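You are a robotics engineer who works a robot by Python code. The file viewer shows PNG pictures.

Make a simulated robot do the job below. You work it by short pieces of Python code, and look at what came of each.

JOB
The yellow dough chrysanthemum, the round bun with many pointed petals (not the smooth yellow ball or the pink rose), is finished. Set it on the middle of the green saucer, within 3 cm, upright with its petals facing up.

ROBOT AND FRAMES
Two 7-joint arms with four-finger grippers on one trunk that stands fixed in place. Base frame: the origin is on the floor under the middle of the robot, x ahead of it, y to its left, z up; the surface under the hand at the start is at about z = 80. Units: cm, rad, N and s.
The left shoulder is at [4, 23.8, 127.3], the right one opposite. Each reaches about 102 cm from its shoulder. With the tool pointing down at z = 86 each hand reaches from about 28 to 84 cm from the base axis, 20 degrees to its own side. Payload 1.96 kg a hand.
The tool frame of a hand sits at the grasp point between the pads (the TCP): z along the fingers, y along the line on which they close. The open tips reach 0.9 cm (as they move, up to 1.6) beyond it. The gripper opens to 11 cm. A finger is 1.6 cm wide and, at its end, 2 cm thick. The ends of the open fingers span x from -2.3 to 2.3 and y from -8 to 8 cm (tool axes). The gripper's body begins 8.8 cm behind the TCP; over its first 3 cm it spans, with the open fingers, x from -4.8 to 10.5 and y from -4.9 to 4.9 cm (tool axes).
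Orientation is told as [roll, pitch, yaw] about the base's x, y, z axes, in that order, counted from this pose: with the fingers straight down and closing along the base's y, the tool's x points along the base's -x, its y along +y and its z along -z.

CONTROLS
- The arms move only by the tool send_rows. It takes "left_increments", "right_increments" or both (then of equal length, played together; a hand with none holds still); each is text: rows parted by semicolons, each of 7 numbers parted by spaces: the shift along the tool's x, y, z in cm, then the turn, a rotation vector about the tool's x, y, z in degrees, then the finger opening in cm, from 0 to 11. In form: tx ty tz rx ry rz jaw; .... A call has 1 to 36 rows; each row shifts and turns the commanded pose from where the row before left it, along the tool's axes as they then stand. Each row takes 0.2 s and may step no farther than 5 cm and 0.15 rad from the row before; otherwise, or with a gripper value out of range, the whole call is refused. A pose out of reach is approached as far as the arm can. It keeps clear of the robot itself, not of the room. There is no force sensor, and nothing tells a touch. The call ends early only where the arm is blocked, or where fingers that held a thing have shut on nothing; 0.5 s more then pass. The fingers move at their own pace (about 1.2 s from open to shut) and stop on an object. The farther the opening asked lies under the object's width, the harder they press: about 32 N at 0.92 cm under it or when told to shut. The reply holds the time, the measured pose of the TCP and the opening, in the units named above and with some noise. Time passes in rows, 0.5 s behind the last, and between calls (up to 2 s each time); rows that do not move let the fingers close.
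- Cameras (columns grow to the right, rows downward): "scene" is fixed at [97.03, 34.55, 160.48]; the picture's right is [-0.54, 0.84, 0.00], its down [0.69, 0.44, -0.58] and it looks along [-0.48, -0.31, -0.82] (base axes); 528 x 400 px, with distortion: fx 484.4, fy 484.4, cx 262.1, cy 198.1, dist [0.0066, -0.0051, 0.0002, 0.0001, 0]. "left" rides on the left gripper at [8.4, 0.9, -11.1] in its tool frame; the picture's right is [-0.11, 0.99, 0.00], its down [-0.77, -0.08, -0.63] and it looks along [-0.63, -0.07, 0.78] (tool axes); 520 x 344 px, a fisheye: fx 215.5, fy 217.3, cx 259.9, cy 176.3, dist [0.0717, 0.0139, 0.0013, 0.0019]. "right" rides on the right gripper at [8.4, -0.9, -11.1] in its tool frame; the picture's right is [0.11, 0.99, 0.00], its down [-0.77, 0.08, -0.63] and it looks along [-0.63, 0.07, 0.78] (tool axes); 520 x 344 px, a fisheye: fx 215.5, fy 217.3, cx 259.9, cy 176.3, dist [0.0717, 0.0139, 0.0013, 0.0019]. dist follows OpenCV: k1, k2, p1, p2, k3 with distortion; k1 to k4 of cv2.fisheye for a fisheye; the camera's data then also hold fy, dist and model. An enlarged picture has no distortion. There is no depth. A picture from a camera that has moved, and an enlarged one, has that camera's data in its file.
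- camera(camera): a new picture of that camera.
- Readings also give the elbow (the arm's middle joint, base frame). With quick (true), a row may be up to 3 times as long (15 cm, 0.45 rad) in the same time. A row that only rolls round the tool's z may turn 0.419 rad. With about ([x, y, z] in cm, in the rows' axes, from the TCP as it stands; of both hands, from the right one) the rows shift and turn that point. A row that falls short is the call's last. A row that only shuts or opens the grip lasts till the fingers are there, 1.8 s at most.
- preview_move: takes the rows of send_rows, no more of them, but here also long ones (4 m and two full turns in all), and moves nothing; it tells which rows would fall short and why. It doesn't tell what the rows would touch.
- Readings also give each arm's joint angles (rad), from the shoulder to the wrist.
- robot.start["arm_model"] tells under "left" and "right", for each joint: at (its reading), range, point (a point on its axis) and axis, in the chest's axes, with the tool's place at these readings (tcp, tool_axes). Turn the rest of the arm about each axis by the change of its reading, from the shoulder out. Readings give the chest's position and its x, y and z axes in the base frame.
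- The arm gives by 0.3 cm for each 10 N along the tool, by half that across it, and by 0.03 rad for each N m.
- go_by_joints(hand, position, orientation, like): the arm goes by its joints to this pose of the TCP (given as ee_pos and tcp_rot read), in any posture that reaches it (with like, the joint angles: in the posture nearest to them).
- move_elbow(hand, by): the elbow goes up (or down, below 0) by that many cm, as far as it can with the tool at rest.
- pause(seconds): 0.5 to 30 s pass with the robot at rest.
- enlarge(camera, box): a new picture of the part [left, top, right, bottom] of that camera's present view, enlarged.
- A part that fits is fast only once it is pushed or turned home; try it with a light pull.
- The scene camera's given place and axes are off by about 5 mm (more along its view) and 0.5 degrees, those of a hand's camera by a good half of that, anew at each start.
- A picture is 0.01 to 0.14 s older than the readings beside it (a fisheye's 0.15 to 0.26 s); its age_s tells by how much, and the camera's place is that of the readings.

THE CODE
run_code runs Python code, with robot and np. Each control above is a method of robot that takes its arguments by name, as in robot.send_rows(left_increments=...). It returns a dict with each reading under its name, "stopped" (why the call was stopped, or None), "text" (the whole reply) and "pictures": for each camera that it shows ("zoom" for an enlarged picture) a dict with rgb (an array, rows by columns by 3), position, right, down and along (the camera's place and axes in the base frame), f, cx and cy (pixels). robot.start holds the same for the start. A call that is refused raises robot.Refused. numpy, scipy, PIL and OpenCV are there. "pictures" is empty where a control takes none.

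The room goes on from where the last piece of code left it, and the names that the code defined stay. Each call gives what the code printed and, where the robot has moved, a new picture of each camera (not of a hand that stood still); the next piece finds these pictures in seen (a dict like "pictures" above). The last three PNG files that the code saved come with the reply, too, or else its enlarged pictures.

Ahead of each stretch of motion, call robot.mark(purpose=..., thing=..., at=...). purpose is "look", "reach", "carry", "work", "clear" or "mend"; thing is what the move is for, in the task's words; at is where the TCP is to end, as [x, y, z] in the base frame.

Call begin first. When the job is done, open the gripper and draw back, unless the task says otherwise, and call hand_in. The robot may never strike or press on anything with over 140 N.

Request:
begin()

```text
The code runs in /workdir/runs/start0.
time: 0.0
left_ee_pos: [52.47, 36.0, 103.09]
left_tcp_rot: [0.0, 0.0, 0.138]
left_gripper_width: 10.99
left_joint angles: [1.213, 1.026, -1.126, 1.96, 2.227, -2.201, 1.798]
left_elbow: [28.34, 60.05, 119.74]
right_ee_pos: [66.99, -19.33, 104.88]
right_tcp_rot: [0.001, 0.0, 0.139]
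right_gripper_width: 11.02
right_joint angles: [1.56, 0.557, -1.541, 1.47, 2.19, -1.943, 1.407]
right_elbow: [43.24, -44.41, 126.98]
chest position: [0.06, 0.03, 127.4]
chest axes: [[1.0, 0.0, 0.0], [0.0, 1.0, 0.0], [0.0, 0.0, 1.0]]
at 0 s; pictures: scene, right, left
```

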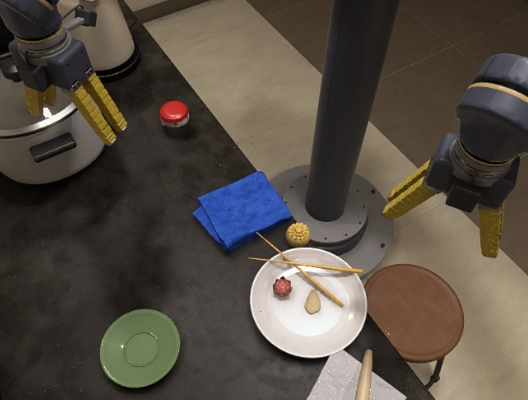

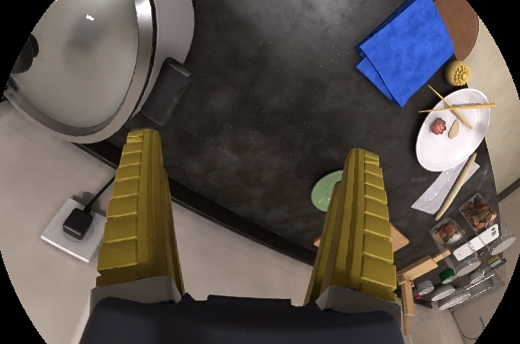

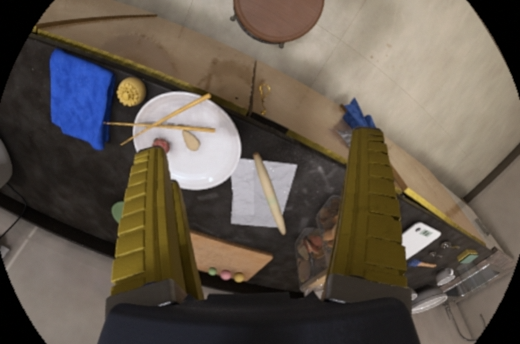

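```python
from PIL import Image
import cv2
S=robot.start
print(S.keys())
for k,p in S['pictures'].items():
    print(k,{a:b for a,b in p.items() if a!='rgb'})
print(S['arm_model'])
z1=robot.enlarge(camera='scene',box=[255,200,343,267])['pictures']['zoom']
z2=robot.enlarge(camera='left',box=[90,60,180,120])['pictures']['zoom']
z3=robot.enlarge(camera='right',box=[420,45,500,105])['pictures']['zoom']
for z in (z1,z2,z3): print({a:b for a,b in z.items() if a!='rgb'}, z['rgb'].shape)
```

```text
dict_keys(['stopped', 'text', 'time', 'left_ee_pos', 'left_tcp_rot', 'left_gripper_width', 'left_joint angles', 'left_elbow', 'right_ee_pos', 'right_tcp_rot', 'right_gripper_width', 'right_joint angles', 'right_elbow', 'chest position', 'chest axes', 'pictures', 'arm_model'])
scene {'position': array([ 97.03,  34.55, 160.48]), 'right': array([-0.543 ,  0.8397,  0.    ]), 'down': array([ 0.6859,  0.4435, -0.5769]), 'along': array([-0.4845, -0.3133, -0.8168]), 'f': 484.4, 'cx': 262.1, 'cy': 198.1, 'fy': 484.4, 'dist': array([ 0.0066, -0.0051,  0.0002,  0.0001,  0.    ]), 'model': 'radial', 'age_s': 0.097}
right {'position': array([ 58.7 , -21.39, 115.98]), 'right': array([-2.408e-01,  9.706e-01,  9.000e-04]), 'down': array([0.7536, 0.1864, 0.6303]), 'along': array([ 0.6116,  0.1525, -0.7763]), 'f': 215.5, 'cx': 259.9, 'cy': 176.3, 'fy': 217.3, 'dist': array([0.0717, 0.0139, 0.0013, 0.0019]), 'model': 'fisheye', 'age_s': 0.2}
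left {'position': array([ 44.01,  35.96, 114.18]), 'right': array([-0.0303,  0.9995,  0.    ]), 'down': array([0.777 , 0.0236, 0.6292]), 'along': array([ 0.6289,  0.019 , -0.7773]), 'f': 215.5, 'cx': 259.9, 'cy': 176.3, 'fy': 217.3, 'dist': array([0.0717, 0.0139, 0.0013, 0.0019]), 'model': 'fisheye', 'age_s': 0.166}
{'left': {'at': [1.21335, 1.0259, -1.12626, 1.96053, 2.22739, -2.19999, 1.79699], 'range': [[-1.15192, 2.96706], [-0.40143, 2.56563], [-2.56563, 2.56563], [0.03491, 2.51327], [-2.86234, 2.86234], [-2.86234, 2.86234], [-3.00197, 3.00197]], 'point': [[4.0, 16.11, 0.0], [4.0, 23.83, 0.0], [10.45, 35.18, -2.41], [28.38, 60.13, -7.59], [37.82, 53.83, -5.87], [52.39, 36.13, -1.4], [52.39, 36.13, -6.9]], 'axis': [[0.0, -1.0, 0.0], [0.3499, 0.0, 0.9368], [-0.4856, -0.8552, 0.1814], [0.0285, -0.2229, -0.9744], [-0.6238, 0.7578, -0.1916], [-0.8628, 0.0762, 0.4998], [-0.0005, 0.0002, 1.0]], 'slides': [False, False, False, False, False, False, False], 'tcp': [52.4, 36.12, -24.18], 'tool_axes': [[-0.9905, -0.1379, -0.0004], [-0.1379, 0.9905, -0.0003], [0.0005, -0.0002, -1.0]]}, 'right': {'at': [1.56015, 0.55763, -1.54147, 1.46974, 2.19109, -1.94273, 1.40656], 'range': [[-1.15192, 2.96706], [-0.40143, 2.56563], [-2.56563, 2.56563], [0.03491, 2.51327], [-2.86234, 2.86234], [-2.86234, 2.86234], [-3.00197, 3.00197]], 'point': [[4.0, -16.11, 0.0], [4.0, -23.83, 0.0], [15.26, -30.86, -0.12], [43.3, -44.44, -0.32], [52.64, -37.78, -0.11], [66.94, -19.31, 0.42], [66.94, -19.31, -5.08]], 'axis': [[0.0, -1.0, 0.0], [-0.0106, 0.0, -0.9999], [0.8485, -0.5291, -0.009], [-0.0049, -0.0248, 0.9997], [0.6121, 0.7905, 0.0226], [0.8658, -0.0234, -0.4998], [0.0004, 0.0001, -1.0]], 'slides': [False, False, False, False, False, False, False], 'tcp': [66.95, -19.31, -22.36], 'tool_axes': [[-0.9906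, -0.1368, -0.0004], [-0.1368, 0.9906, 0.0], [0.0004, 0.0001, -1.0]]}}
{'position': array([ 97.03,  34.55, 160.48]), 'right': array([-0.543 ,  0.8397,  0.    ]), 'down': array([ 0.6859,  0.4435, -0.5769]), 'along': array([-0.4845, -0.3133, -0.8168]), 'f': 2885.6, 'cx': 43.9, 'cy': -11.4, 'age_s': 0.097} (399, 528, 3)
{'position': array([ 44.01,  35.96, 114.18]), 'right': array([-0.0303,  0.9995,  0.    ]), 'down': array([0.777 , 0.0236, 0.6292]), 'along': array([ 0.6289,  0.019 , -0.7773]), 'f': 817.9, 'cx': 840.0, 'cy': 656.9, 'age_s': 0.166} (520, 520, 3)
{'position': array([ 58.7 , -21.39, 115.98]), 'right': array([-2.408e-01,  9.706e-01,  9.000e-04]), 'down': array([0.7536, 0.1864, 0.6303]), 'along': array([ 0.6116,  0.1525, -0.7763]), 'f': 297.3, 'cx': -117.7, 'cy': 637.4, 'age_s': 0.2} (520, 520, 3)
at 0 s; pictures: 002_zoom.png, 003_zoom.png, 004_zoom.png
```

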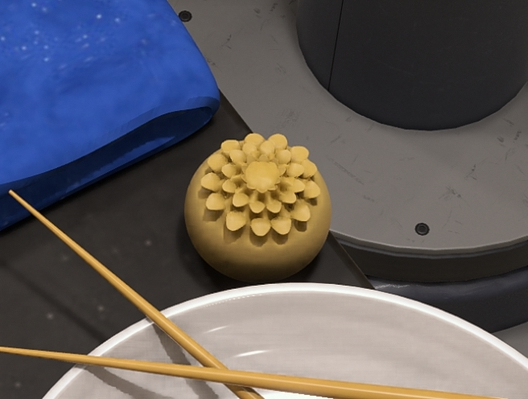

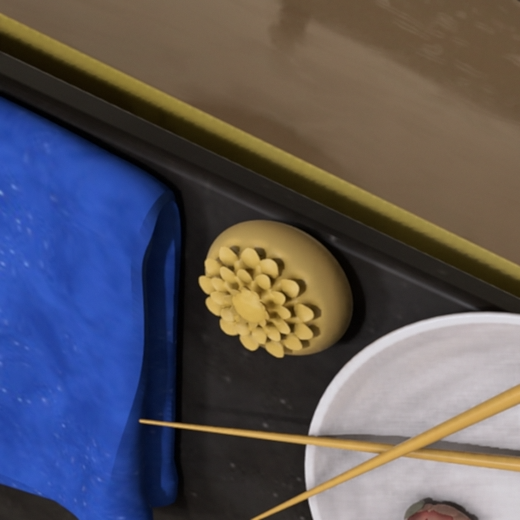

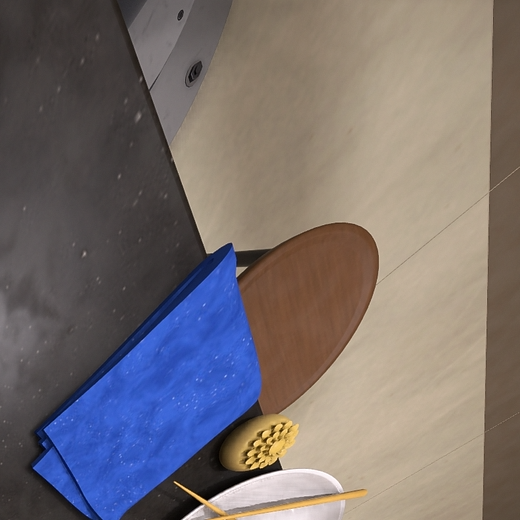

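```python
def ray(p,u,v):
    fx=p['f'];fy=p.get('fy',fx)
    K=np.array([[fx,0,p['cx']],[0,fy,p['cy']],[0,0,1.]])
    pt=np.array([[[u,v]]],float)
    if p.get('model')=='fisheye':
        n=cv2.fisheye.undistortPoints(pt,K,np.array(p['dist'],float))[0,0]
    elif p.get('model')=='radial':
        n=cv2.undistortPoints(pt,K,np.array(p['dist'],float))[0,0]
    else: n=np.array([(u-p['cx'])/fx,(v-p['cy'])/fy])
    d=n[0]*p['right']+n[1]*p['down']+p['along']
    return np.array(p['position'],float),d/np.linalg.norm(d)
def tri(*rs):
    A=np.zeros((3,3));b=np.zeros(3)
    for o,d in rs:
        M=np.eye(3)-np.outer(d,d);A+=M;b+=M@o
    x=np.linalg.solve(A,b)
    return x.round(2),[round(float(np.linalg.norm(np.cross(x-o,d))),2) for o,d in rs]
def onz(p,u,v,z):
    o,d=ray(p,u,v);return (o+d*(z-o[2])/d[2])
def proj(p,X):
    X=np.atleast_2d(np.array(X,float))-p['position']
    c=np.stack([X@p['right'],X@p['down'],X@p['along']],1)
    fx=p['f'];fy=p.get('fy',fx)
    K=np.array([[fx,0,p['cx']],[0,fy,p['cy']],[0,0,1.]])
    if p.get('model')=='fisheye':
        return cv2.fisheye.projectPoints(c[None],np.zeros(3),np.zeros(3),K,np.array(p['dist'],float))[0][0]
    D=np.array(p['dist'],float) if p.get('model')=='radial' else np.zeros(5)
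    return cv2.projectPoints(c,np.zeros(3),np.zeros(3),K,D)[0][:,0]
print('top',tri(ray(z1,262,174),ray(z2,247,305),ray(z3,281,442)))
print('top',tri(ray(z1,262,174),ray(z2,247,305)))
print('body',tri(ray(z1,257.5,212),ray(z2,279,287),ray(z3,254,444)))
print('chop tip',tri(ray(z1,10,191),ray(z2,140,421),ray(z3,174,482)))
za=robot.enlarge(camera='scene',box=[85,298,200,398])['pictures']['zoom']
zb=robot.enlarge(camera='scene',box=[225,200,385,370])['pictures']['zoom']
zc=robot.enlarge(camera='left',box=[100,130,290,300])['pictures']['zoom']
```

```text
top (array([53.31, 14.78, 83.43]), [0.33, 0.15, 0.3])
top (array([53.4 , 14.56, 83.  ]), [0.1, 0.1])
body (array([53.46, 14.81, 81.24]), [0.28, 0.21, 0.19])
chop tip (array([58.14,  8.4 , 83.08]), [0.23, 0.19, 0.15])
at 0 s; pictures: 005_zoom.png, 006_zoom.png, 007_zoom.png
```

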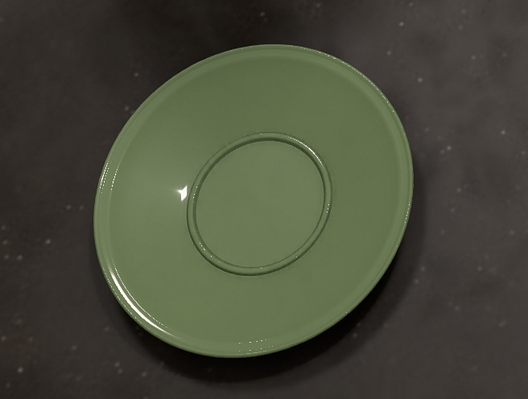

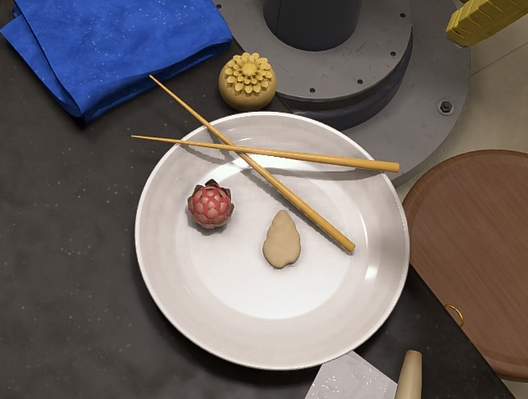

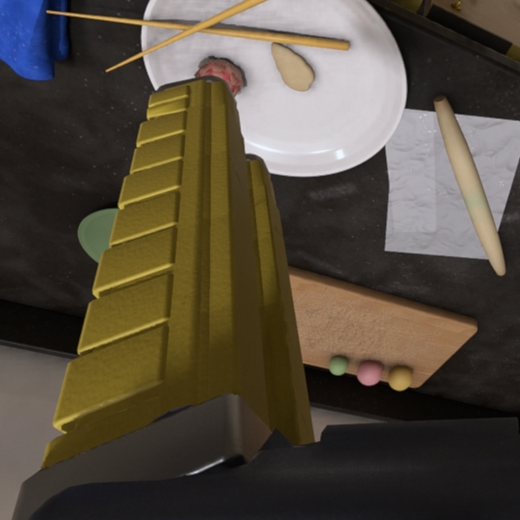

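```python
from scipy.optimize import least_squares
for z in (79.5,80,80.5,81): print(z,onz(za,260,204,z).round(2))
rim=[(135,232),(150,180),(190,133),(265,111),(330,126),(385,175),(410,245),(390,316),(340,358),(280,371),(210,351),(155,295)]
rim2=[(305,470),(315,410),(350,358),(420,321),(480,312),(518,314)]
rim3=[(143,30),(149,75),(300,176),(365,160),(400,120),(407,80),(390,30)]
def circ(obs,x0):
    def f(x): return [np.linalg.norm(onz(p,u,v,x[2])[:2]-x[:2])-x[3] for p,pts in obs for u,v in pts]
    r=least_squares(f,x0);return r.x.round(2),np.round(r.fun,2)
print(circ([(zb,rim),(z2,rim2),(zc,rim3)],[62,25,82,10]))
srim=[(94,215),(115,140),(180,72),(270,44),(350,67),(400,120),(413,180),(390,266),(325,333),(240,357),(160,340),(110,285)]
for z in (81,82):
    P=np.array([onz(za,u,v,z) for u,v in srim])
    print(z,least_squares(lambda x:np.linalg.norm(P[:,:2]-x[:2],axis=1)-x[2],[80,10,7]).x)
print('cloth',[onz(z1,u,v,81).round(1) for u,v in [(220,100),(150,150),(0,230),(170,0)]])
print('cloth',[onz(z2,u,v,81).round(1) for u,v in [(175,190),(180,300),(175,500),(0,95)]])
print('edge',[onz(z1,u,v,79.7).round(1) for u,v in [(220,92),(372,287)]])
print('edge',[onz(z2,u,v,79.7).round(1) for u,v in [(0,80),(480,310)]])
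print('chop',tri(ray(zb,131,136),ray(zc,107,71)),tri(ray(zb,353,249),ray(zc,349,45)),onz(zb,399,167,83))
zd=robot.enlarge(camera='right',box=[290,150,370,230])['pictures']['zoom']
# top-down view
xs=np.arange(40,95,0.05);ys=np.arange(-5,40,0.05)
X,Y=np.meshgrid(xs[::-1],ys[::-1],indexing='ij')
sc=S['pictures']['scene']
uv=proj(sc,np.stack([X.ravel(),Y.ravel(),np.full(X.size,81.5)],1)).reshape(X.shape+(2,)).astype(np.float32)
Image.fromarray(cv2.remap(sc['rgb'],uv[...,0],uv[...,1],cv2.INTER_CUBIC)).save('top.png')
Image.fromarray(zd['rgb']).save('zd.png')
```

```text
79.5 [85.99  3.34 79.5 ]
80 [86.06  3.53 80.  ]
80.5 [86.12  3.72 80.5 ]
81 [86.19  3.92 81.  ]
(array([63.92, 22.93, 81.81, 10.13]), array([ 0.17,  0.05,  0.21,  0.17,  0.05, -0.25, -0.22, -0.15, -0.1 ,
       -0.04, -0.1 , -0.15, -0.08, -0.06, -0.  , -0.01,  0.02,  0.04,
       -0.17, -0.1 ,  0.07,  0.1 ,  0.13,  0.23,  0.2 ]))
81 [85.99900324  3.45117047  6.52688549]
82 [86.13779283  3.84244916  6.44476564]
cloth [array([50.5, 11.3, 81. ]), array([53.4, 10.4, 81. ]), array([58.5,  8. , 81. ]), array([48. ,  7.9, 81. ])]
cloth [array([50.1, 12.4, 81. ]), array([53.9, 10.8, 81. ]), array([62.6,  6.5, 81. ]), array([47.5,  7.9, 81. ])]
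edge [array([49.5, 10.8, 79.7]), array([53.2, 18.7, 79.7])]
edge [array([47.2,  7. , 79.7]), array([54.3, 21.7, 79.7])]
chop (array([63.17,  9.78, 82.07]), [0.16, 0.16]) (array([61.26, 28.45, 80.33]), [0.21, 0.21]) [54.70354878 28.33745774 83.        ]
at 0 s; pictures: top.png, zd.png
```

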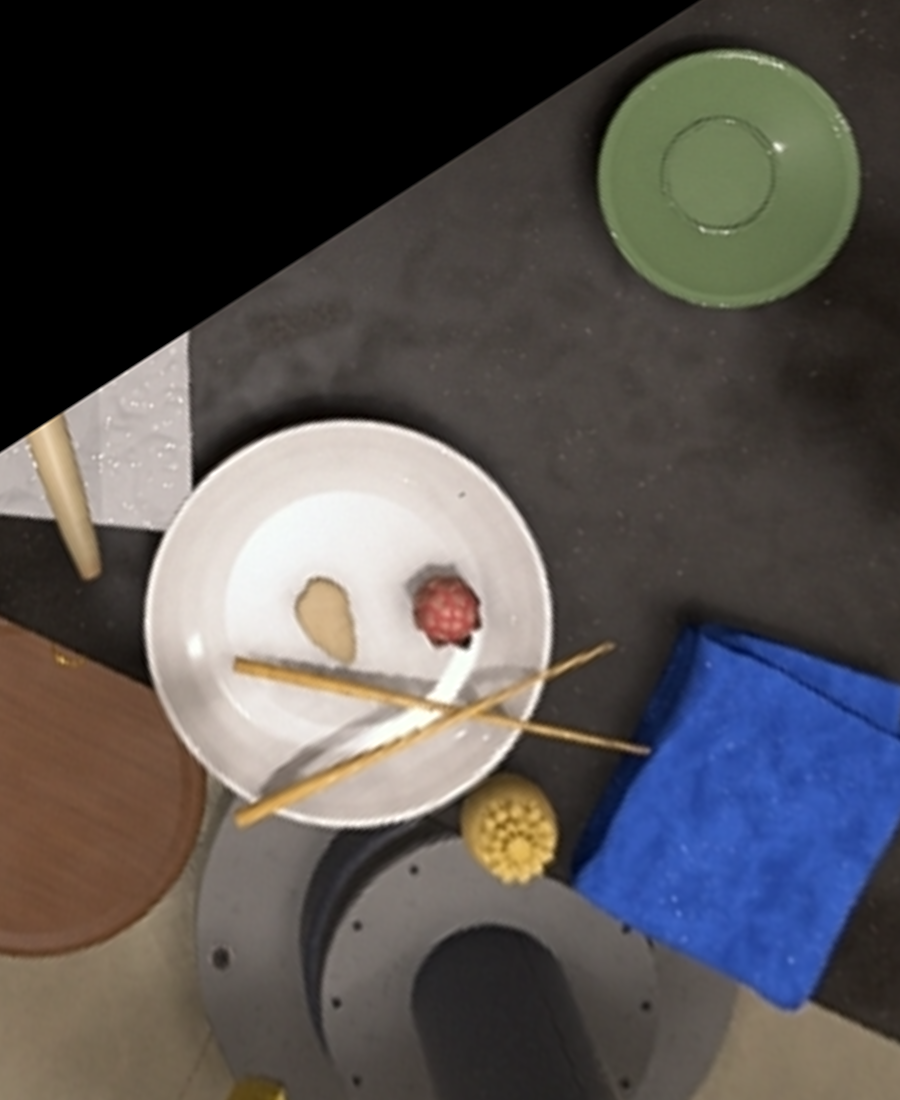

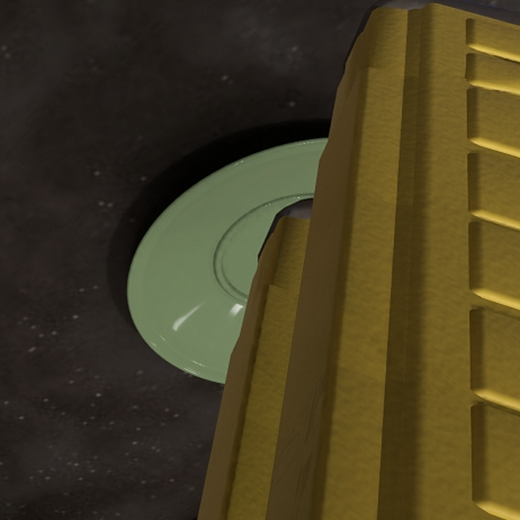

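```python
from scipy.spatial.transform import Rotation as Rot, Slerp
R0=np.diag([-1.,1,-1])
def Rm(rpy): return Rot.from_euler('xyz',rpy).as_matrix()@R0
def RR(tilt,yaw,roll=0): return Rm(np.radians([roll,-tilt,yaw]))
def rows_from(p,R,poses):
    out=[]
    for q,Q,j in poses:
        t=R.T@(np.array(q)-p); r=np.degrees(Rot.from_matrix(R.T@Q).as_rotvec())
        out.append(' '.join('%.3f'%a for a in [*t,*r,j])); p=np.array(q,float);R=Q
    return '; '.join(out)
p0=np.array(S['left_ee_pos']);Rl0=Rm(S['left_tcp_rot'])
print(RR(30,0))
for t in (20,24,27,30,33):
    r=robot.preview_move(left_increments=rows_from(p0,Rl0,[([50,13,90],RR(t,32),7),([53.3,14.6,82],RR(t,32),7),([53.3,14.6,92],RR(t,32),7),([84.5,3.8,88],RR(t,-14),7),([85.8,3.5,82.5],RR(t,-14),7)]))
    print(t,r['text'])
ze=robot.enlarge(camera='scene',box=[370,150,520,265])['pictures']['zoom']
zf=robot.enlarge(camera='scene',box=[60,80,148,150])['pictures']['zoom']
zg=robot.enlarge(camera='scene',box=[185,165,315,260])['pictures']['zoom']
```

```text
[[-0.8660254  0.         0.5      ]
 [ 0.         1.         0.       ]
 [-0.5        0.        -0.8660254]]
20 left hand would fall short: row 5 (row 5: the arm is stretched; short by 2.0 cm and 0.0 rad; no clear posture reaches the last pose from here; it does with the tool turned by [-0.122, -0.506, 0.0] rad about the base axes)
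24 every row is in reach
27 every row is in reach
30 left hand would fall short: row 1 (row 1: joint 7 at its end (1 is at the shoulder); short by 1.2 cm and 0.035 rad; another posture of the arm reaches the last pose)
33 left hand would fall short: row 1 (row 1: joint 7 at its end (1 is at the shoulder); short by 2.2 cm and 0.052 rad; another posture of the arm reaches the last pose)
at 0 s; pictures: scene, 014_zoom.png, 015_zoom.png, 016_zoom.png
```

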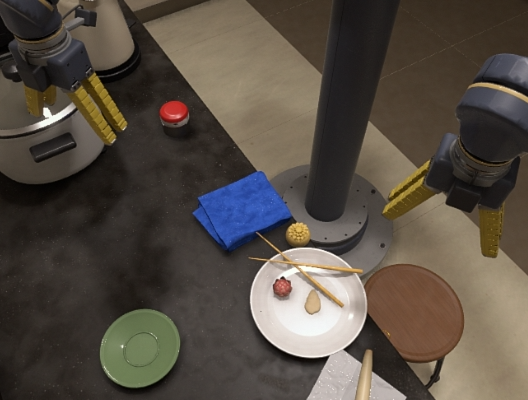

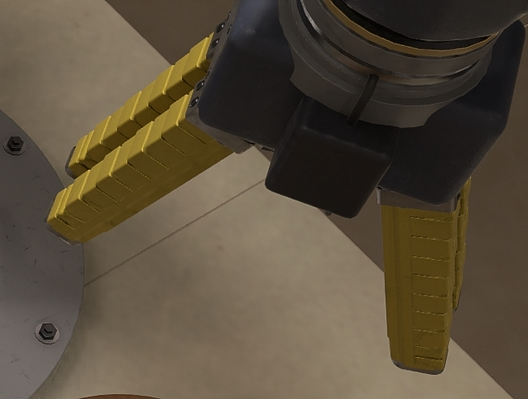

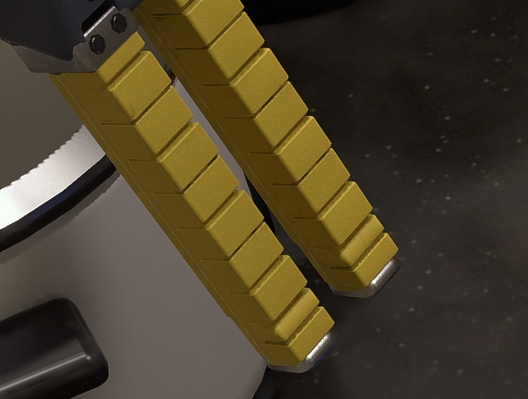

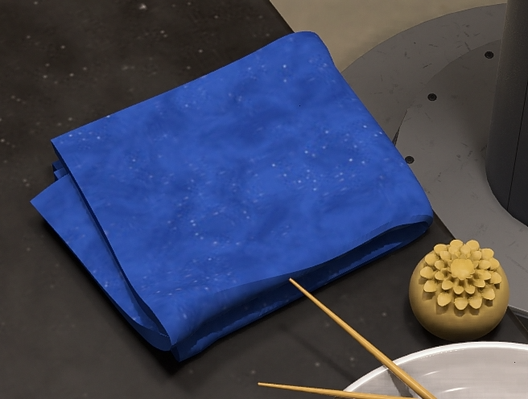

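```python
zh=robot.enlarge(camera='left',box=[45,45,165,165])['pictures']['zoom']
zi=robot.enlarge(camera='left',box=[170,110,290,200])['pictures']['zoom']
zj=robot.enlarge(camera='right',box=[350,0,470,115])['pictures']['zoom']
```

```text
at 0 s; pictures: 018_zoom.png, 019_zoom.png, 020_zoom.png
```

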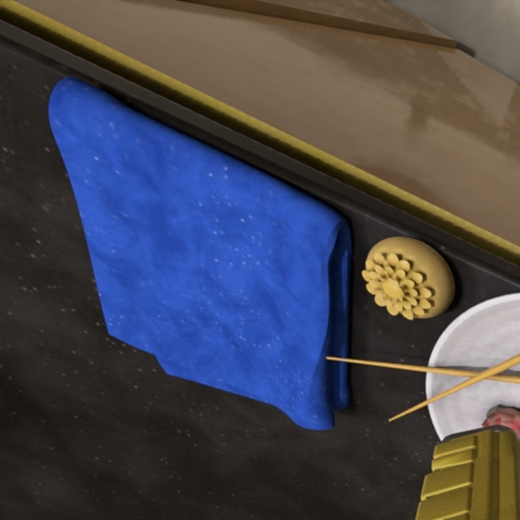

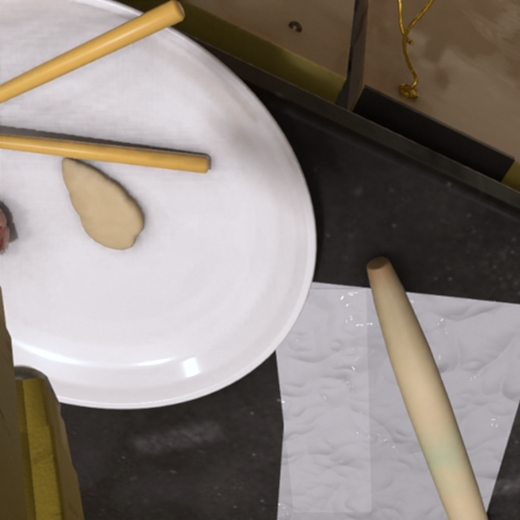

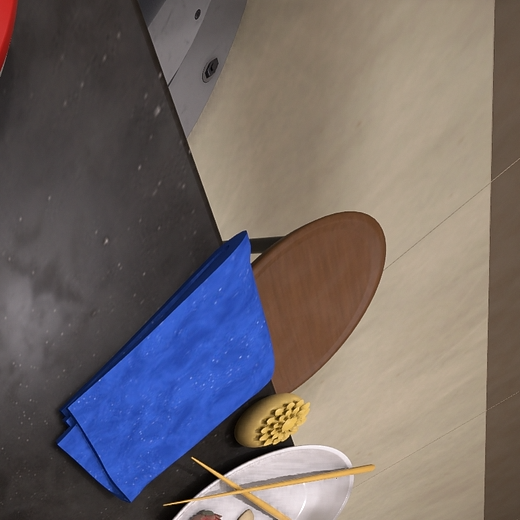

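```python
print('cloth low corner',tri(ray(zg,30,202),ray(zh,167,373),ray(zj,57,444)))
print('cloth top corner',tri(ray(zg,51,140),ray(zh,108,333),ray(zj,68,407)))
print('cloth fold near bun',tri(ray(zg,432,217),ray(zh,345,220),ray(zj,273,378)))
print('chop tip',tri(ray(zg,290,279),ray(zh,326,358),ray(zj,192,458)))
print('chop tip2',tri(ray(zg,258,384),ray(zh,389,421),ray(zj,164,505)))
print('chop end2',tri(ray(zb,399,167),ray(zi,181,10),ray(zj,374,467)))
print('leaf tip',tri(ray(zb,283,210),ray(zi,66,160)))
print('LR only',tri(ray(zh,167,373),ray(zj,57,444)),tri(ray(zh,326,358),ray(zj,192,458)),tri(ray(zh,392,289),ray(zj,290,420)))
def outline(p,box):
    im=p['rgb'].astype(int);m=((im[...,0]-im[...,2])>0.42*im[...,0])&(im[...,0]>45)
    mm=np.zeros_like(m);mm[box[1]:box[3],box[0]:box[2]]=m[box[1]:box[3],box[0]:box[2]]
    c=max(cv2.findContours(mm.astype(np.uint8),cv2.RETR_EXTERNAL,cv2.CHAIN_APPROX_NONE)[0],key=cv2.contourArea)[:,0]
    return c
c1=outline(z1,[175,125,340,285]);c1=c1[c1[:,1]>178][::6]
c2=outline(z2,[190,210,360,365]);c2=c2[(c2[:,1]<240)|(c2[:,0]>312)][::6]
def ell(x,obs):
    res=[]
    for i,(p,c) in enumerate(obs):
        for u,v in c:
            o,d=ray(p,u,v);s=np.array([x[3],x[3],x[4]])
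            o=(o-x[:3]-(np.array([0.1,1,0.6])*x[5] if i==0 else 0))/s;d=d/s;d/=np.linalg.norm(d)
            res.append(np.linalg.norm(np.cross(o,d))-1)
    return res
r=least_squares(ell,[53.4,14.7,81,2.35,1.8,0],args=([(z1,c1),(z2,c2)],));print(r.x.round(2),np.std(r.fun))
for z in (80.5,81,81.5):
    print(z,[onz(zg,u,v,z)[:2].round(1) for u,v in [(425,215),(385,232),(345,254),(290,277)]],[onz(zh,u,v,z)[:2].round(1) for u,v in [(342,222),(329,262),(329,310),(326,358)]])
print('low',[onz(zg,u,v,79.7)[:2].round(1) for u,v in [(430,229),(385,252),(345,272),(290,300)]],[onz(zh,u,v,79.7)[:2].round(1) for u,v in [(351,230),(351,262),(350,310),(349,358)]])
```

```text
cloth low corner (array([60.46, -5.14, 81.24]), [0.2, 0.19, 0.15])
cloth top corner (array([57.32, -6.17, 81.93]), [0.2, 0.16, 0.13])
cloth fold near bun (array([50.48, 11.83, 81.1 ]), [0.51, 0.43, 0.29])
chop tip (array([58.15,  8.41, 83.14]), [0.23, 0.2, 0.17])
chop tip2 (array([63.14, 10.01, 82.51]), [0.26, 0.18, 0.18])
chop end2 (array([54.3 , 28.61, 82.75]), [0.38, 0.23, 0.24])
leaf tip (array([61.35, 22.48, 80.27]), [0.18, 0.18])
LR only (array([60.43, -4.99, 81.17]), [0.11, 0.11]) (array([58.07,  8.61, 83.12]), [0.1, 0.1]) (array([53.25, 14.92, 83.37]), [0.12, 0.12])
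[53.31 15.05 81.2   2.35  1.45 -0.67] 0.02872529327410266
80.5 [array([50.3, 10.8]), array([52.2,  9.7]), array([54.3,  8.7]), array([56.8,  7.2])] [array([50.4, 11.6]), array([52.7,  9.7]), array([55.7,  8.2]), array([59.1,  6.3])]
81 [array([50.6, 11. ]), array([52.5,  9.8]), array([54.6,  8.9]), array([57.1,  7.4])] [array([50.3, 12. ]), array([52.6, 10.1]), array([55.6,  8.6]), array([58.9,  6.7])]
81.5 [array([50.9, 11.1]), array([52.8, 10. ]), array([54.8,  9.1]), array([57.3,  7.6])] [array([50.2, 12.3]), array([52.5, 10.5]), array([55.4,  9. ]), array([58.7,  7.2])]
low [array([50.4, 11.2]), array([52.7, 10. ]), array([54.7,  9. ]), array([57.5,  7.7])] [array([51. , 11.4]), array([52.9, 10.5]), array([56.,  9.]), array([59.5,  7.3])]
at 0 s; pictures: none, as the robot has not moved
```

```python
zk=robot.enlarge(camera='scene',box=[375,155,463,225])['pictures']['zoom']
zl=robot.enlarge(camera='scene',box=[440,195,528,265])['pictures']['zoom']
def rect(p,xt):
    ys=np.arange(-10,10,0.02);zs=np.arange(-11,3,0.02)
    Z,Y=np.meshgrid(zs,ys,indexing='ij')
    P=np.stack([np.full(Z.size,xt),Y.ravel(),Z.ravel()],1)@Rl0.T+p0
    uv=proj(p,P).reshape(Z.shape+(2,)).astype(np.float32)
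    im=cv2.remap(p['rgb'],uv[...,0],uv[...,1],cv2.INTER_CUBIC)
    return im
im=np.maximum(rect(zk,-2.3),rect(zl,-2.3));im=np.clip(im*1.6,0,255).astype(np.uint8)
im[::50,::3]=255;im[::3,::50]=255
Image.fromarray(im).save('fing.png')
zm=robot.enlarge(camera='right',box=[315,135,395,215])['pictures']['zoom']
Image.fromarray(zm['rgb']).save('zm.png');Image.fromarray(zl['rgb']).save('zl.png')
```

```text
at 0 s; pictures: fing.png, zm.png, zl.png
```

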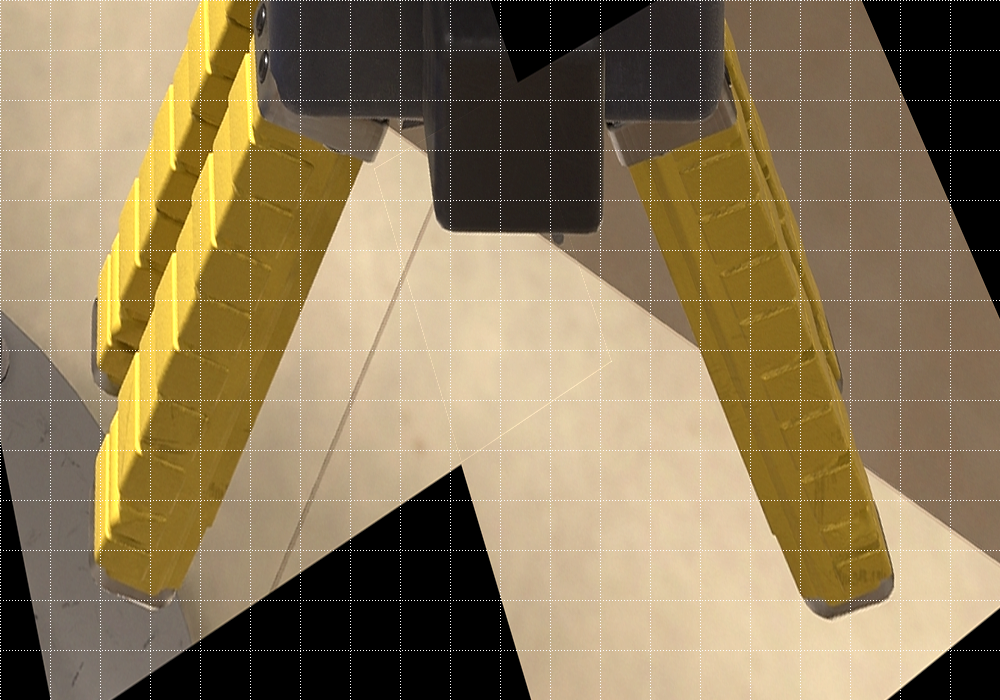

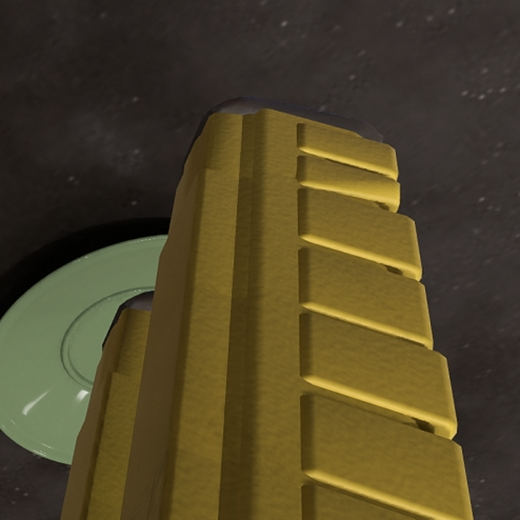

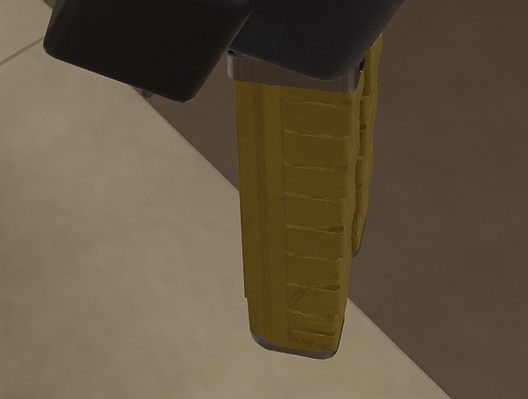

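```python
B=np.array([53.3,15.0,81.3])
for t in (20,21,22,23,24):
    R=RR(t,-13.6); P=np.array([85.9,3.9,82.3])-R[:,2]*1.0
    r=robot.preview_move(left_increments=rows_from(p0,Rl0,[(P+[-2,0,6],R,7),(P,R,7)]))
    print(t,P.round(1),r['text'])
for t,y in ((18,44),(20,44),(22,40),(22,44),(22,48),(24,44)):
    R=RR(t,y);P=B-R[:,2]*1.0
    r=robot.preview_move(left_increments=rows_from(p0,Rl0,[(P-R[:,2]*8,R,7),(P,R,7),(P-R[:,2]*6,R,7)]))
    print(t,y,P.round(1),r['text'])
M=S['arm_model']['left'];C=np.array(S['chest position'])
def fk(q):
    R=np.eye(3);t=np.zeros(3);el=None
    for i in range(7):
        a=np.array(M['axis'][i]);a/=np.linalg.norm(a);pt=np.array(M['point'][i])
        if i==3: el=R@pt+t+C
        Q=Rot.from_rotvec(a*(q[i]-M['at'][i])).as_matrix()
        t=t+R@(pt-Q@pt);R=R@Q
    return R@np.array(M['tcp'])+t+C,R@np.array(M['tool_axes']).T,el
def ik(P,R,ez,q0):
    def f(q):
        p,Q,e=fk(q);return np.r_[p-P,30*Rot.from_matrix(Q@R.T).as_rotvec(),0.3*(e[2]-ez)]
    r=least_squares(f,q0);return r.x,r.cost
R=RR(22,44);P=B-R[:,2]
for ez in (100,105,110,115,120,125,130,135):
    q,c=ik(P,R,ez,M['at']);print(ez,q.round(2),fk(q)[2].round(1),round(c,3))
```

```text
20 [85.6  4.  83.2] left hand would fall short: row 2 (row 2: the arm is stretched; short by 0.7 cm and 0.0 rad; no clear posture reaches the last pose from here; it does with the tool turned by [-0.122, -0.506, 0.0] rad about the base axes)
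21 [85.6  4.  83.2] every row is in reach
22 [85.5  4.  83.2] every row is in reach
23 [85.5  4.  83.2] every row is in reach
24 [85.5  4.  83.2] every row is in reach
18 44 [53.1 14.8 82.3] every row is in reach
20 44 [53.1 14.8 82.2] every row is in reach
22 40 [53.  14.8 82.2] left hand would fall short: row 1 (row 1: joint 7 at its end (1 is at the shoulder); short by 0.6 cm and 0.017 rad; another posture of the arm reaches the last pose)
22 44 [53.  14.7 82.2] left hand would fall short: row 1, 2, 3 (row 1: joint 7 at its end (1 is at the shoulder); short by 1.7 cm and 0.052 rad; another posture of the arm reaches the last pose)
22 48 [53.  14.7 82.2] left hand would fall short: row 1, 2, 3 (row 1: joint 7 at its end (1 is at the shoulder); short by 2.1 cm and 0.07 rad; another posture of the arm reaches the last pose)
24 44 [53.  14.7 82.2] left hand would fall short: row 1, 2, 3 (row 1: joint 7 at its end (1 is at the shoulder); short by 2.7 cm and 0.07 rad; another posture of the arm reaches the last pose)
100 [ 0.81  0.46 -1.24  1.91  1.49 -2.42  2.89] [ 34.6  40.9 100. ] 0.0
105 [ 0.98  0.5  -1.46  1.91  1.49 -2.23  2.91] [ 37.8  42.1 105. ] 0.0
110 [ 1.13  0.5  -1.67  1.91  1.49 -2.04  2.93] [ 40.6  42.1 110. ] 0.0
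115 [ 1.29  0.47 -1.88  1.91  1.48 -1.86  2.95] [ 43.   41.1 115. ] 0.0
120 [ 1.43  0.41 -2.08  1.91  1.47 -1.66  2.97] [ 45.1  39.  120. ] 0.0
125 [ 1.56  0.33 -2.27  1.91  1.45 -1.46  3.  ] [ 46.8  35.7 125. ] 0.0
130 [ 1.69  0.2  -2.48  1.91  1.42 -1.22  3.03] [ 47.8  30.7 130. ] 0.0
135 [ 1.81  0.   -2.72  1.91  1.37 -0.9   3.1 ] [ 47.8  22.5 135. ] 0.0
at 0 s; pictures: scene
```

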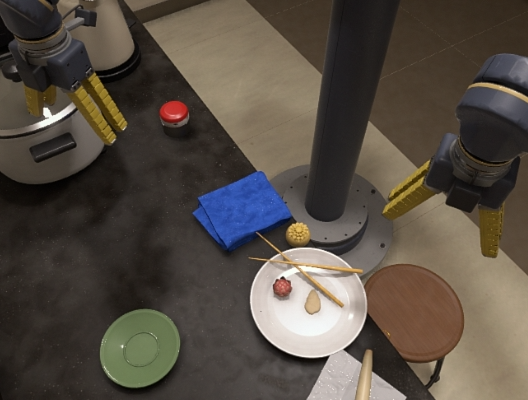

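```python
from math import comb
def bez(cp,s):
    n=len(cp)-1;return sum(comb(n,i)*s**i*(1-s)**(n-i)*np.array(c,float) for i,c in enumerate(cp))
def ease(u): return 0.25*u+0.75*(3*u*u-2*u**3)
def curve(cp,Ra,Rb,ja,jb,n):
    sl=Slerp([0,1],Rot.from_matrix([Ra,Rb]))
    return [(bez(cp,ease(i/n)),sl(min(1,ease(i/n))).as_matrix(),ja+(jb-ja)*min(1,i/(n-2))) for i in range(1,n+1)]
Rg=RR(19,43);Pg=B-Rg[:,2]*1.0;Ppre=Pg-Rg[:,2]*6
poses=curve([p0,Ppre-Rg[:,2]*7+[1,2,0],Ppre],Rl0,Rg,11,6.2,12)
rows=rows_from(p0,Rl0,poses)
pv=robot.preview_move(left_increments=rows_from(p0,Rl0,poses+[(Pg,Rg,6.2)]));print(pv['text'])
if 'every row' in pv['text']:
    robot.mark(purpose='reach',thing='yellow dough chrysanthemum',at=Pg.round(1).tolist())
    r=robot.send_rows(left_increments=rows);print(r['text'],Ppre)
```

```text
every row is in reach
time: 2.9
left_ee_pos: [51.75, 13.73, 87.85]
left_tcp_rot: [0.0, -0.333, 0.748]
left_gripper_width: 6.31
left_joint angles: [1.145, 0.511, -1.539, 2.014, 1.684, -2.22, 3.007]
left_elbow: [40.81, 42.47, 110.66]
right_ee_pos: [66.98, -19.31, 104.89]
right_tcp_rot: [0.001, 0.0, 0.139]
right_gripper_width: 11.02
right_joint angles: [1.56, 0.557, -1.541, 1.47, 2.19, -1.943, 1.407]
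right_elbow: [43.24, -44.41, 126.98]
left joints allow a turn about the tool's z of: [6.109, 0.0]
chest position: [0.06, 0.04, 127.4]
chest axes: [[1.0, 0.0, 0.0], [0.0, 1.0, -0.0001], [0.0, 0.0001, 1.0]] [51.63326168 13.44574137 87.91863003]
at 3 s; pictures: scene, left
```

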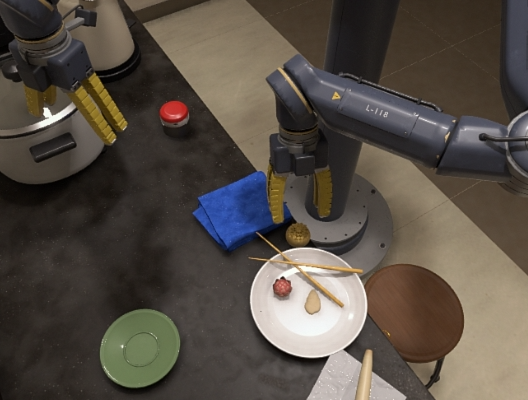

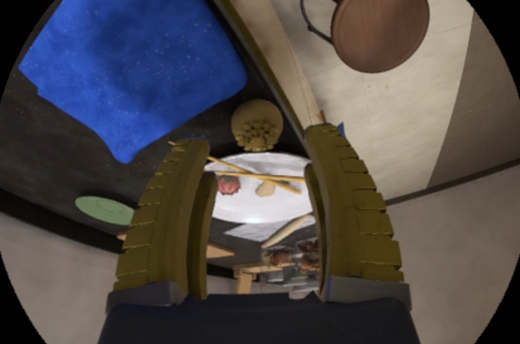

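```python
r1=r
e=robot.enlarge(camera='left',box=[195,65,315,185]);y1=e['pictures']['zoom'];print(e['text'])
y2=robot.enlarge(camera='left',box=[65,170,145,250])['pictures']['zoom']
y3=robot.enlarge(camera='scene',box=[235,160,365,260])['pictures']['zoom']
```

```text
3.95 times; it has an f, cx and cy of its own
at 3 s; pictures: 039_zoom.png, 040_zoom.png, 041_zoom.png
```

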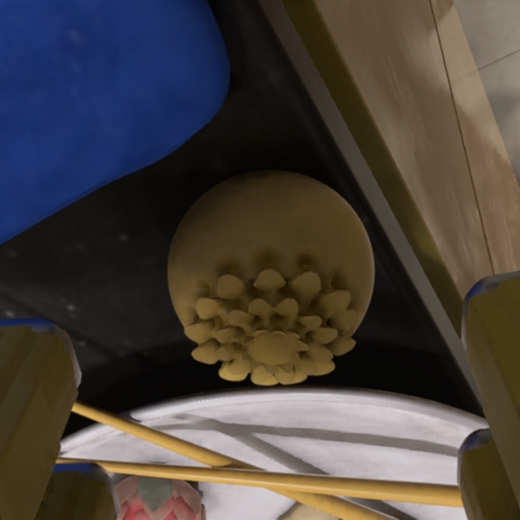

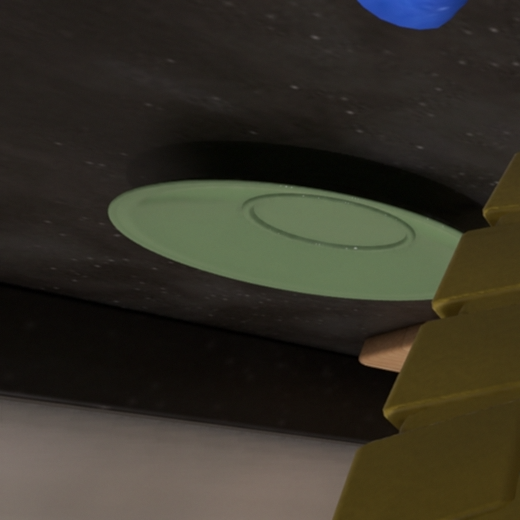

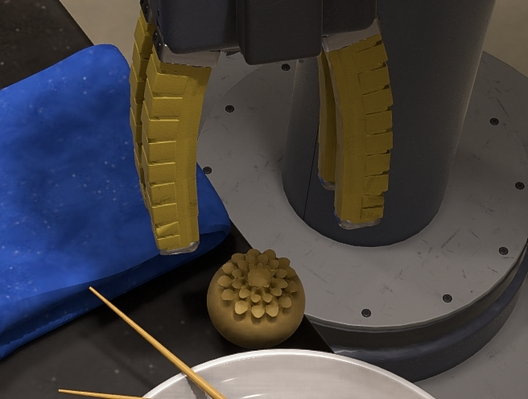

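```python
print('top',tri(ray(y1,272,348),ray(z2,247,305),ray(zj,290,420)),tri(ray(y1,272,348),ray(z2,247,305)),tri(ray(y1,272,348),ray(z1,262,174)))
c3=outline(y1,[160,160,385,390]);c3=c3[c3[:,1]<315][::6]
rr=least_squares(ell,[53.4,14.7,81,2.35,1.8,0],args=([(z1,c1),(z2,c2),(y1,c3)],),loss='soft_l1',f_scale=0.02);print(rr.x.round(2),np.std(rr.fun))
print('saucer',tri(ray(za,260,204),ray(y2,328,221)))
ring_a=[(191,215),(205,170),(265,136),(310,150),(328,190),(310,240),(250,271),(205,252)]
ring_y=[(246,207),(262,194),(310,194),(370,207),(412,235),(390,249),(330,247),(275,231)]
ring_d=[(216,262),(230,228),(270,201),(305,193),(226,288),(245,299)]
print('ring',circ([(za,ring_a),(y2,ring_y),(zd,ring_d)],[86,4,80.5,2.8]))
print('ring',circ([(y2,ring_y),(zd,ring_d)],[86,4,80.5,2.8]))
rim_y=[(108,211),(135,188),(200,180),(290,185),(380,203),(450,226),(430,300),(350,298),(260,283),(180,260),(125,234)]
rim_d=[(127,288),(145,235),(200,178),(260,150),(325,138),(140,335),(180,370),(220,382)]
print('rim',circ([(za,srim),(y2,rim_y),(zd,rim_d)],[86,4,82,6.5]))
print('plate',circ([(z2,rim2),(zc,rim3),(y1,[(130,412),(200,394),(290,387),(380,392),(470,413)])],[64,23,82,10]))
for z in (81,81.5,82): print(z,[onz(y1,u,v,z)[:2].round(1) for u,v in [(230,75),(213,117),(160,158),(80,197),(0,244)]])
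p1=np.array(r1['left_ee_pos']);R1=Rm(r1['left_tcp_rot'])
print('bun in tool',R1.T@(rr.x[:3]-p1))
def intool(p,u,v,xt,pp,RRR):
    o,d=ray(p,u,v);o=RRR.T@(o-pp);d=RRR.T@d;return (o+d*(xt-o[0])/d[0]).round(2)
L=seen['left']
print([intool(L,u,v,2.3,p1,R1) for u,v in [(174,144),(199,139),(311,127),(334,124)]])
print([intool(y3,u,v,-2.3,p1,R1) for u,v in [(157,252),(197,248),(339,226),(382,223)]])
```

```text
top (array([53.28, 14.95, 83.56]), [0.24, 0.08, 0.24]) (array([53.32, 15.06, 83.69]), [0.11, 0.11]) (array([53.58, 14.84, 83.69]), [0.25, 0.25])
[53.38 15.18 81.44  2.37  1.24 -0.76] 0.04875717189629775
saucer (array([86.14,  4.01, 80.68]), [0.21, 0.21])
ring (array([86.04,  4.03, 80.71,  2.91]), array([ 0.15,  0.2 ,  0.03, -0.15, -0.34, -0.43, -0.19,  0.03, -0.4 ,
       -0.08,  0.07,  0.17,  0.3 ,  0.4 ,  0.21, -0.28,  0.02,  0.11,
        0.15,  0.16, -0.02, -0.12]))
ring (array([85.97,  4.26, 80.72,  3.03]), array([-0.29, -0.06, -0.05, -0.1 , -0.06,  0.13,  0.12, -0.22,  0.15,
        0.22,  0.16,  0.07,  0.05, -0.11]))
rim (array([86.07,  4.03, 81.82,  6.48]), array([ 0.2 ,  0.31,  0.27,  0.11, -0.16, -0.19, -0.25, -0.21, -0.15,
       -0.19, -0.03,  0.03, -0.33, -0.25, -0.13,  0.07,  0.13,  0.3 ,
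        0.58,  0.35, -0.13, -0.36, -0.32,  0.05,  0.08,  0.2 ,  0.15,
        0.06,  0.  , -0.02, -0.14]))
plate (array([63.61, 23.28, 82.34, 10.  ]), array([ 0.01,  0.03,  0.05, -0.  ,  0.  ,  0.  , -0.07, -0.  ,  0.02,
       -0.04, -0.04,  0.05,  0.04,  0.02,  0.06, -0.01, -0.04, -0.08]))
81 [array([50.3, 11.8]), array([51.2, 12. ]), array([52.6, 11.7]), array([54.4, 10.8]), array([56.6,  9.9])]
81.5 [array([50. , 11.6]), array([50.9, 11.9]), array([52.2, 11.5]), array([54. , 10.7]), array([56.1,  9.8])]
82 [array([49.7, 11.5]), array([50.6, 11.7]), array([51.9, 11.3]), array([53.6, 10.5]), array([55.6,  9.7])]
bun in tool [ 0.03772885 -0.04893044  6.77124237]
[array([ 2.3 , -5.25,  0.41]), array([ 2.3 , -3.57,  0.65]), array([2.3 , 3.53, 0.78]), array([2.3 , 5.07, 0.98])]
[array([-2.3 , -5.65,  0.89]), array([-2.3 , -3.84,  1.  ]), array([-2.3 ,  2.66,  0.95]), array([-2.3 ,  4.65,  1.15])]
at 3 s; pictures: none, as the robot has not moved
```

```python
c3=np.array([(167,270),(172,240),(190,207),(225,180),(272,170),(315,179),(350,203),(370,237),(375,270),(369,303),(174,305)])
rr=least_squares(ell,[53.4,14.7,81,2.35,1.8,0],args=([(z1,c1),(z2,c2),(y1,np.repeat(c3,3,0))],));print(rr.x.round(2),np.std(rr.fun))
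rr2=least_squares(ell,[53.4,14.7,81,2.35,1.8,0],args=([(z1,c1[:0]),(z2,c2),(y1,np.repeat(c3,3,0))],));print(rr2.x.round(2),np.std(rr2.fun))
B=np.array([53.3,15.08,81.5])
ch0=np.array([58.07,8.6,83.15]);ch1=np.array([61.2,28.7,80.7])
def clear(P,R,w):
    pts=np.array([[x,s*y,z] for x in (-2.3,-0.7,0.7,2.3) for s in(-1,1) for y in np.linspace(w/2,w/2+2.05,4) for z in np.linspace(-4,1.15,25)])@R.T+P
    d=(ch1-ch0)/np.linalg.norm(ch1-ch0)
    chop=np.linalg.norm(np.cross(pts-ch0,d),axis=1).min()-0.2
    pl=np.hypot(np.linalg.norm(pts[:,:2]-[63.65,23.25],axis=1)-10.05,pts[:,2]-82.25).min()
    low=pts[pts[:,2]<81.8]
    cl=((low[:,:2]-[53.9,10.65])@np.array([0.39,0.92])).min()
    return dict(chop=round(chop,2),plate=round(pl,2),cloth=round(cl,2),zmin=round(pts[:,2].min(),2))
for t,y in ((19,43),(17,43),(17,46),(15,46)):
    R=RR(t,y);P=B-R[:,2]*0.6
    print(t,y,P.round(2),clear(P,R,6.3),clear(P,R,5.7),robot.preview_move(left_increments=rows_from(p1,R1,[(P,R,5.7)]))['text'],ik(P,R,108,r1['left_joint angles'])[0].round(2))
```

```text
[53.35 15.09 81.42  2.35  1.76 -0.7 ] 0.030217069147489516
[53.34 15.09 81.51  2.33  2.04  0.  ] 0.02377430789172335
19 43 [53.16 14.95 82.07] {'chop': np.float64(0.16), 'plate': np.float64(1.05), 'cloth': np.float64(-0.54), 'zmin': np.float64(80.23)} {'chop': np.float64(0.38), 'plate': np.float64(1.0), 'cloth': np.float64(-0.42), 'zmin': np.float64(80.23)} every row is in reach [ 1.06  0.52 -1.56  1.9   1.49 -2.06  2.84]
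17 43 [53.17 14.96 82.07] {'chop': np.float64(0.16), 'plate': np.float64(1.07), 'cloth': np.float64(-0.54), 'zmin': np.float64(80.3)} {'chop': np.float64(0.38), 'plate': np.float64(1.02), 'cloth': np.float64(-0.41), 'zmin': np.float64(80.3)} every row is in reach [ 1.06  0.53 -1.54  1.9   1.51 -2.03  2.81]
17 46 [53.18 14.95 82.07] {'chop': np.float64(0.08), 'plate': np.float64(0.89), 'cloth': np.float64(-0.33), 'zmin': np.float64(80.3)} {'chop': np.float64(0.31), 'plate': np.float64(0.86), 'cloth': np.float64(-0.23), 'zmin': np.float64(80.3)} every row is in reach [ 1.06  0.52 -1.54  1.89  1.53 -2.05  2.86]
15 46 [53.19 14.97 82.08] {'chop': np.float64(0.06), 'plate': np.float64(0.89), 'cloth': np.float64(-0.27), 'zmin': np.float64(80.37)} {'chop': np.float64(0.3), 'plate': np.float64(0.86), 'cloth': np.float64(-0.17), 'zmin': np.float64(80.37)} every row is in reach [ 1.06  0.53 -1.52  1.88  1.54 -2.02  2.83]
at 3 s; pictures: scene
```

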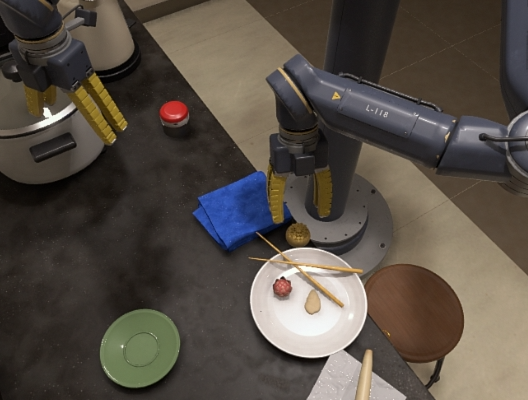

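```python
Rg=RR(18,45);Pg=B-0.55*Rg[:,2]+0.2*Rg[:,1]-0.05*Rg[:,0]
Pm=Pg-Rg[:,2]*2.2
poses=curve([p1,Pm],R1,Rg,6.0,5.6,4)
poses=[(a,b,5.6) for a,b,c in poses]
rows=rows_from(p1,R1,poses)
pv=robot.preview_move(left_increments=rows);print(pv['text'])
if 'every row' in pv['text']:
    robot.mark(purpose='reach',thing='yellow dough chrysanthemum',at=Pg.round(1).tolist())
    r2=robot.send_rows(left_increments=rows);print(r2['text'],Pm,Pg)
    y4=robot.enlarge(camera='left',box=[165,50,345,210])['pictures']['zoom']
    y5=robot.enlarge(camera='scene',box=[245,185,345,265])['pictures']['zoom']
    y6=robot.enlarge(camera='right',box=[425,45,495,110])['pictures']['zoom']
```

```text
every row is in reach
time: 4.1
left_ee_pos: [52.33, 14.49, 84.18]
left_tcp_rot: [-0.003, -0.314, 0.786]
left_gripper_width: 5.71
left_joint angles: [1.072, 0.52, -1.517, 1.944, 1.585, -2.145, 2.93]
left_elbow: [39.26, 43.06, 108.4]
right_ee_pos: [66.99, -19.34, 104.88]
right_tcp_rot: [0.001, 0.0, 0.139]
right_gripper_width: 11.02
right_joint angles: [1.56, 0.559, -1.541, 1.47, 2.19, -1.943, 1.407]
right_elbow: [43.24, -44.41, 126.98]
left joints allow a turn about the tool's z of: [5.934, 0.0]
chest position: [0.06, 0.02, 127.4]
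chest axes: [[1.0, 0.0, 0.0], [0.0, 1.0, 0.0], [0.0, 0.0, 1.0]] [52.59130654 14.65414925 84.13085627] [53.07202416 15.13486688 82.03853193]
at 4 s; pictures: scene, left, 049_zoom.png, 050_zoom.png, 051_zoom.png
```

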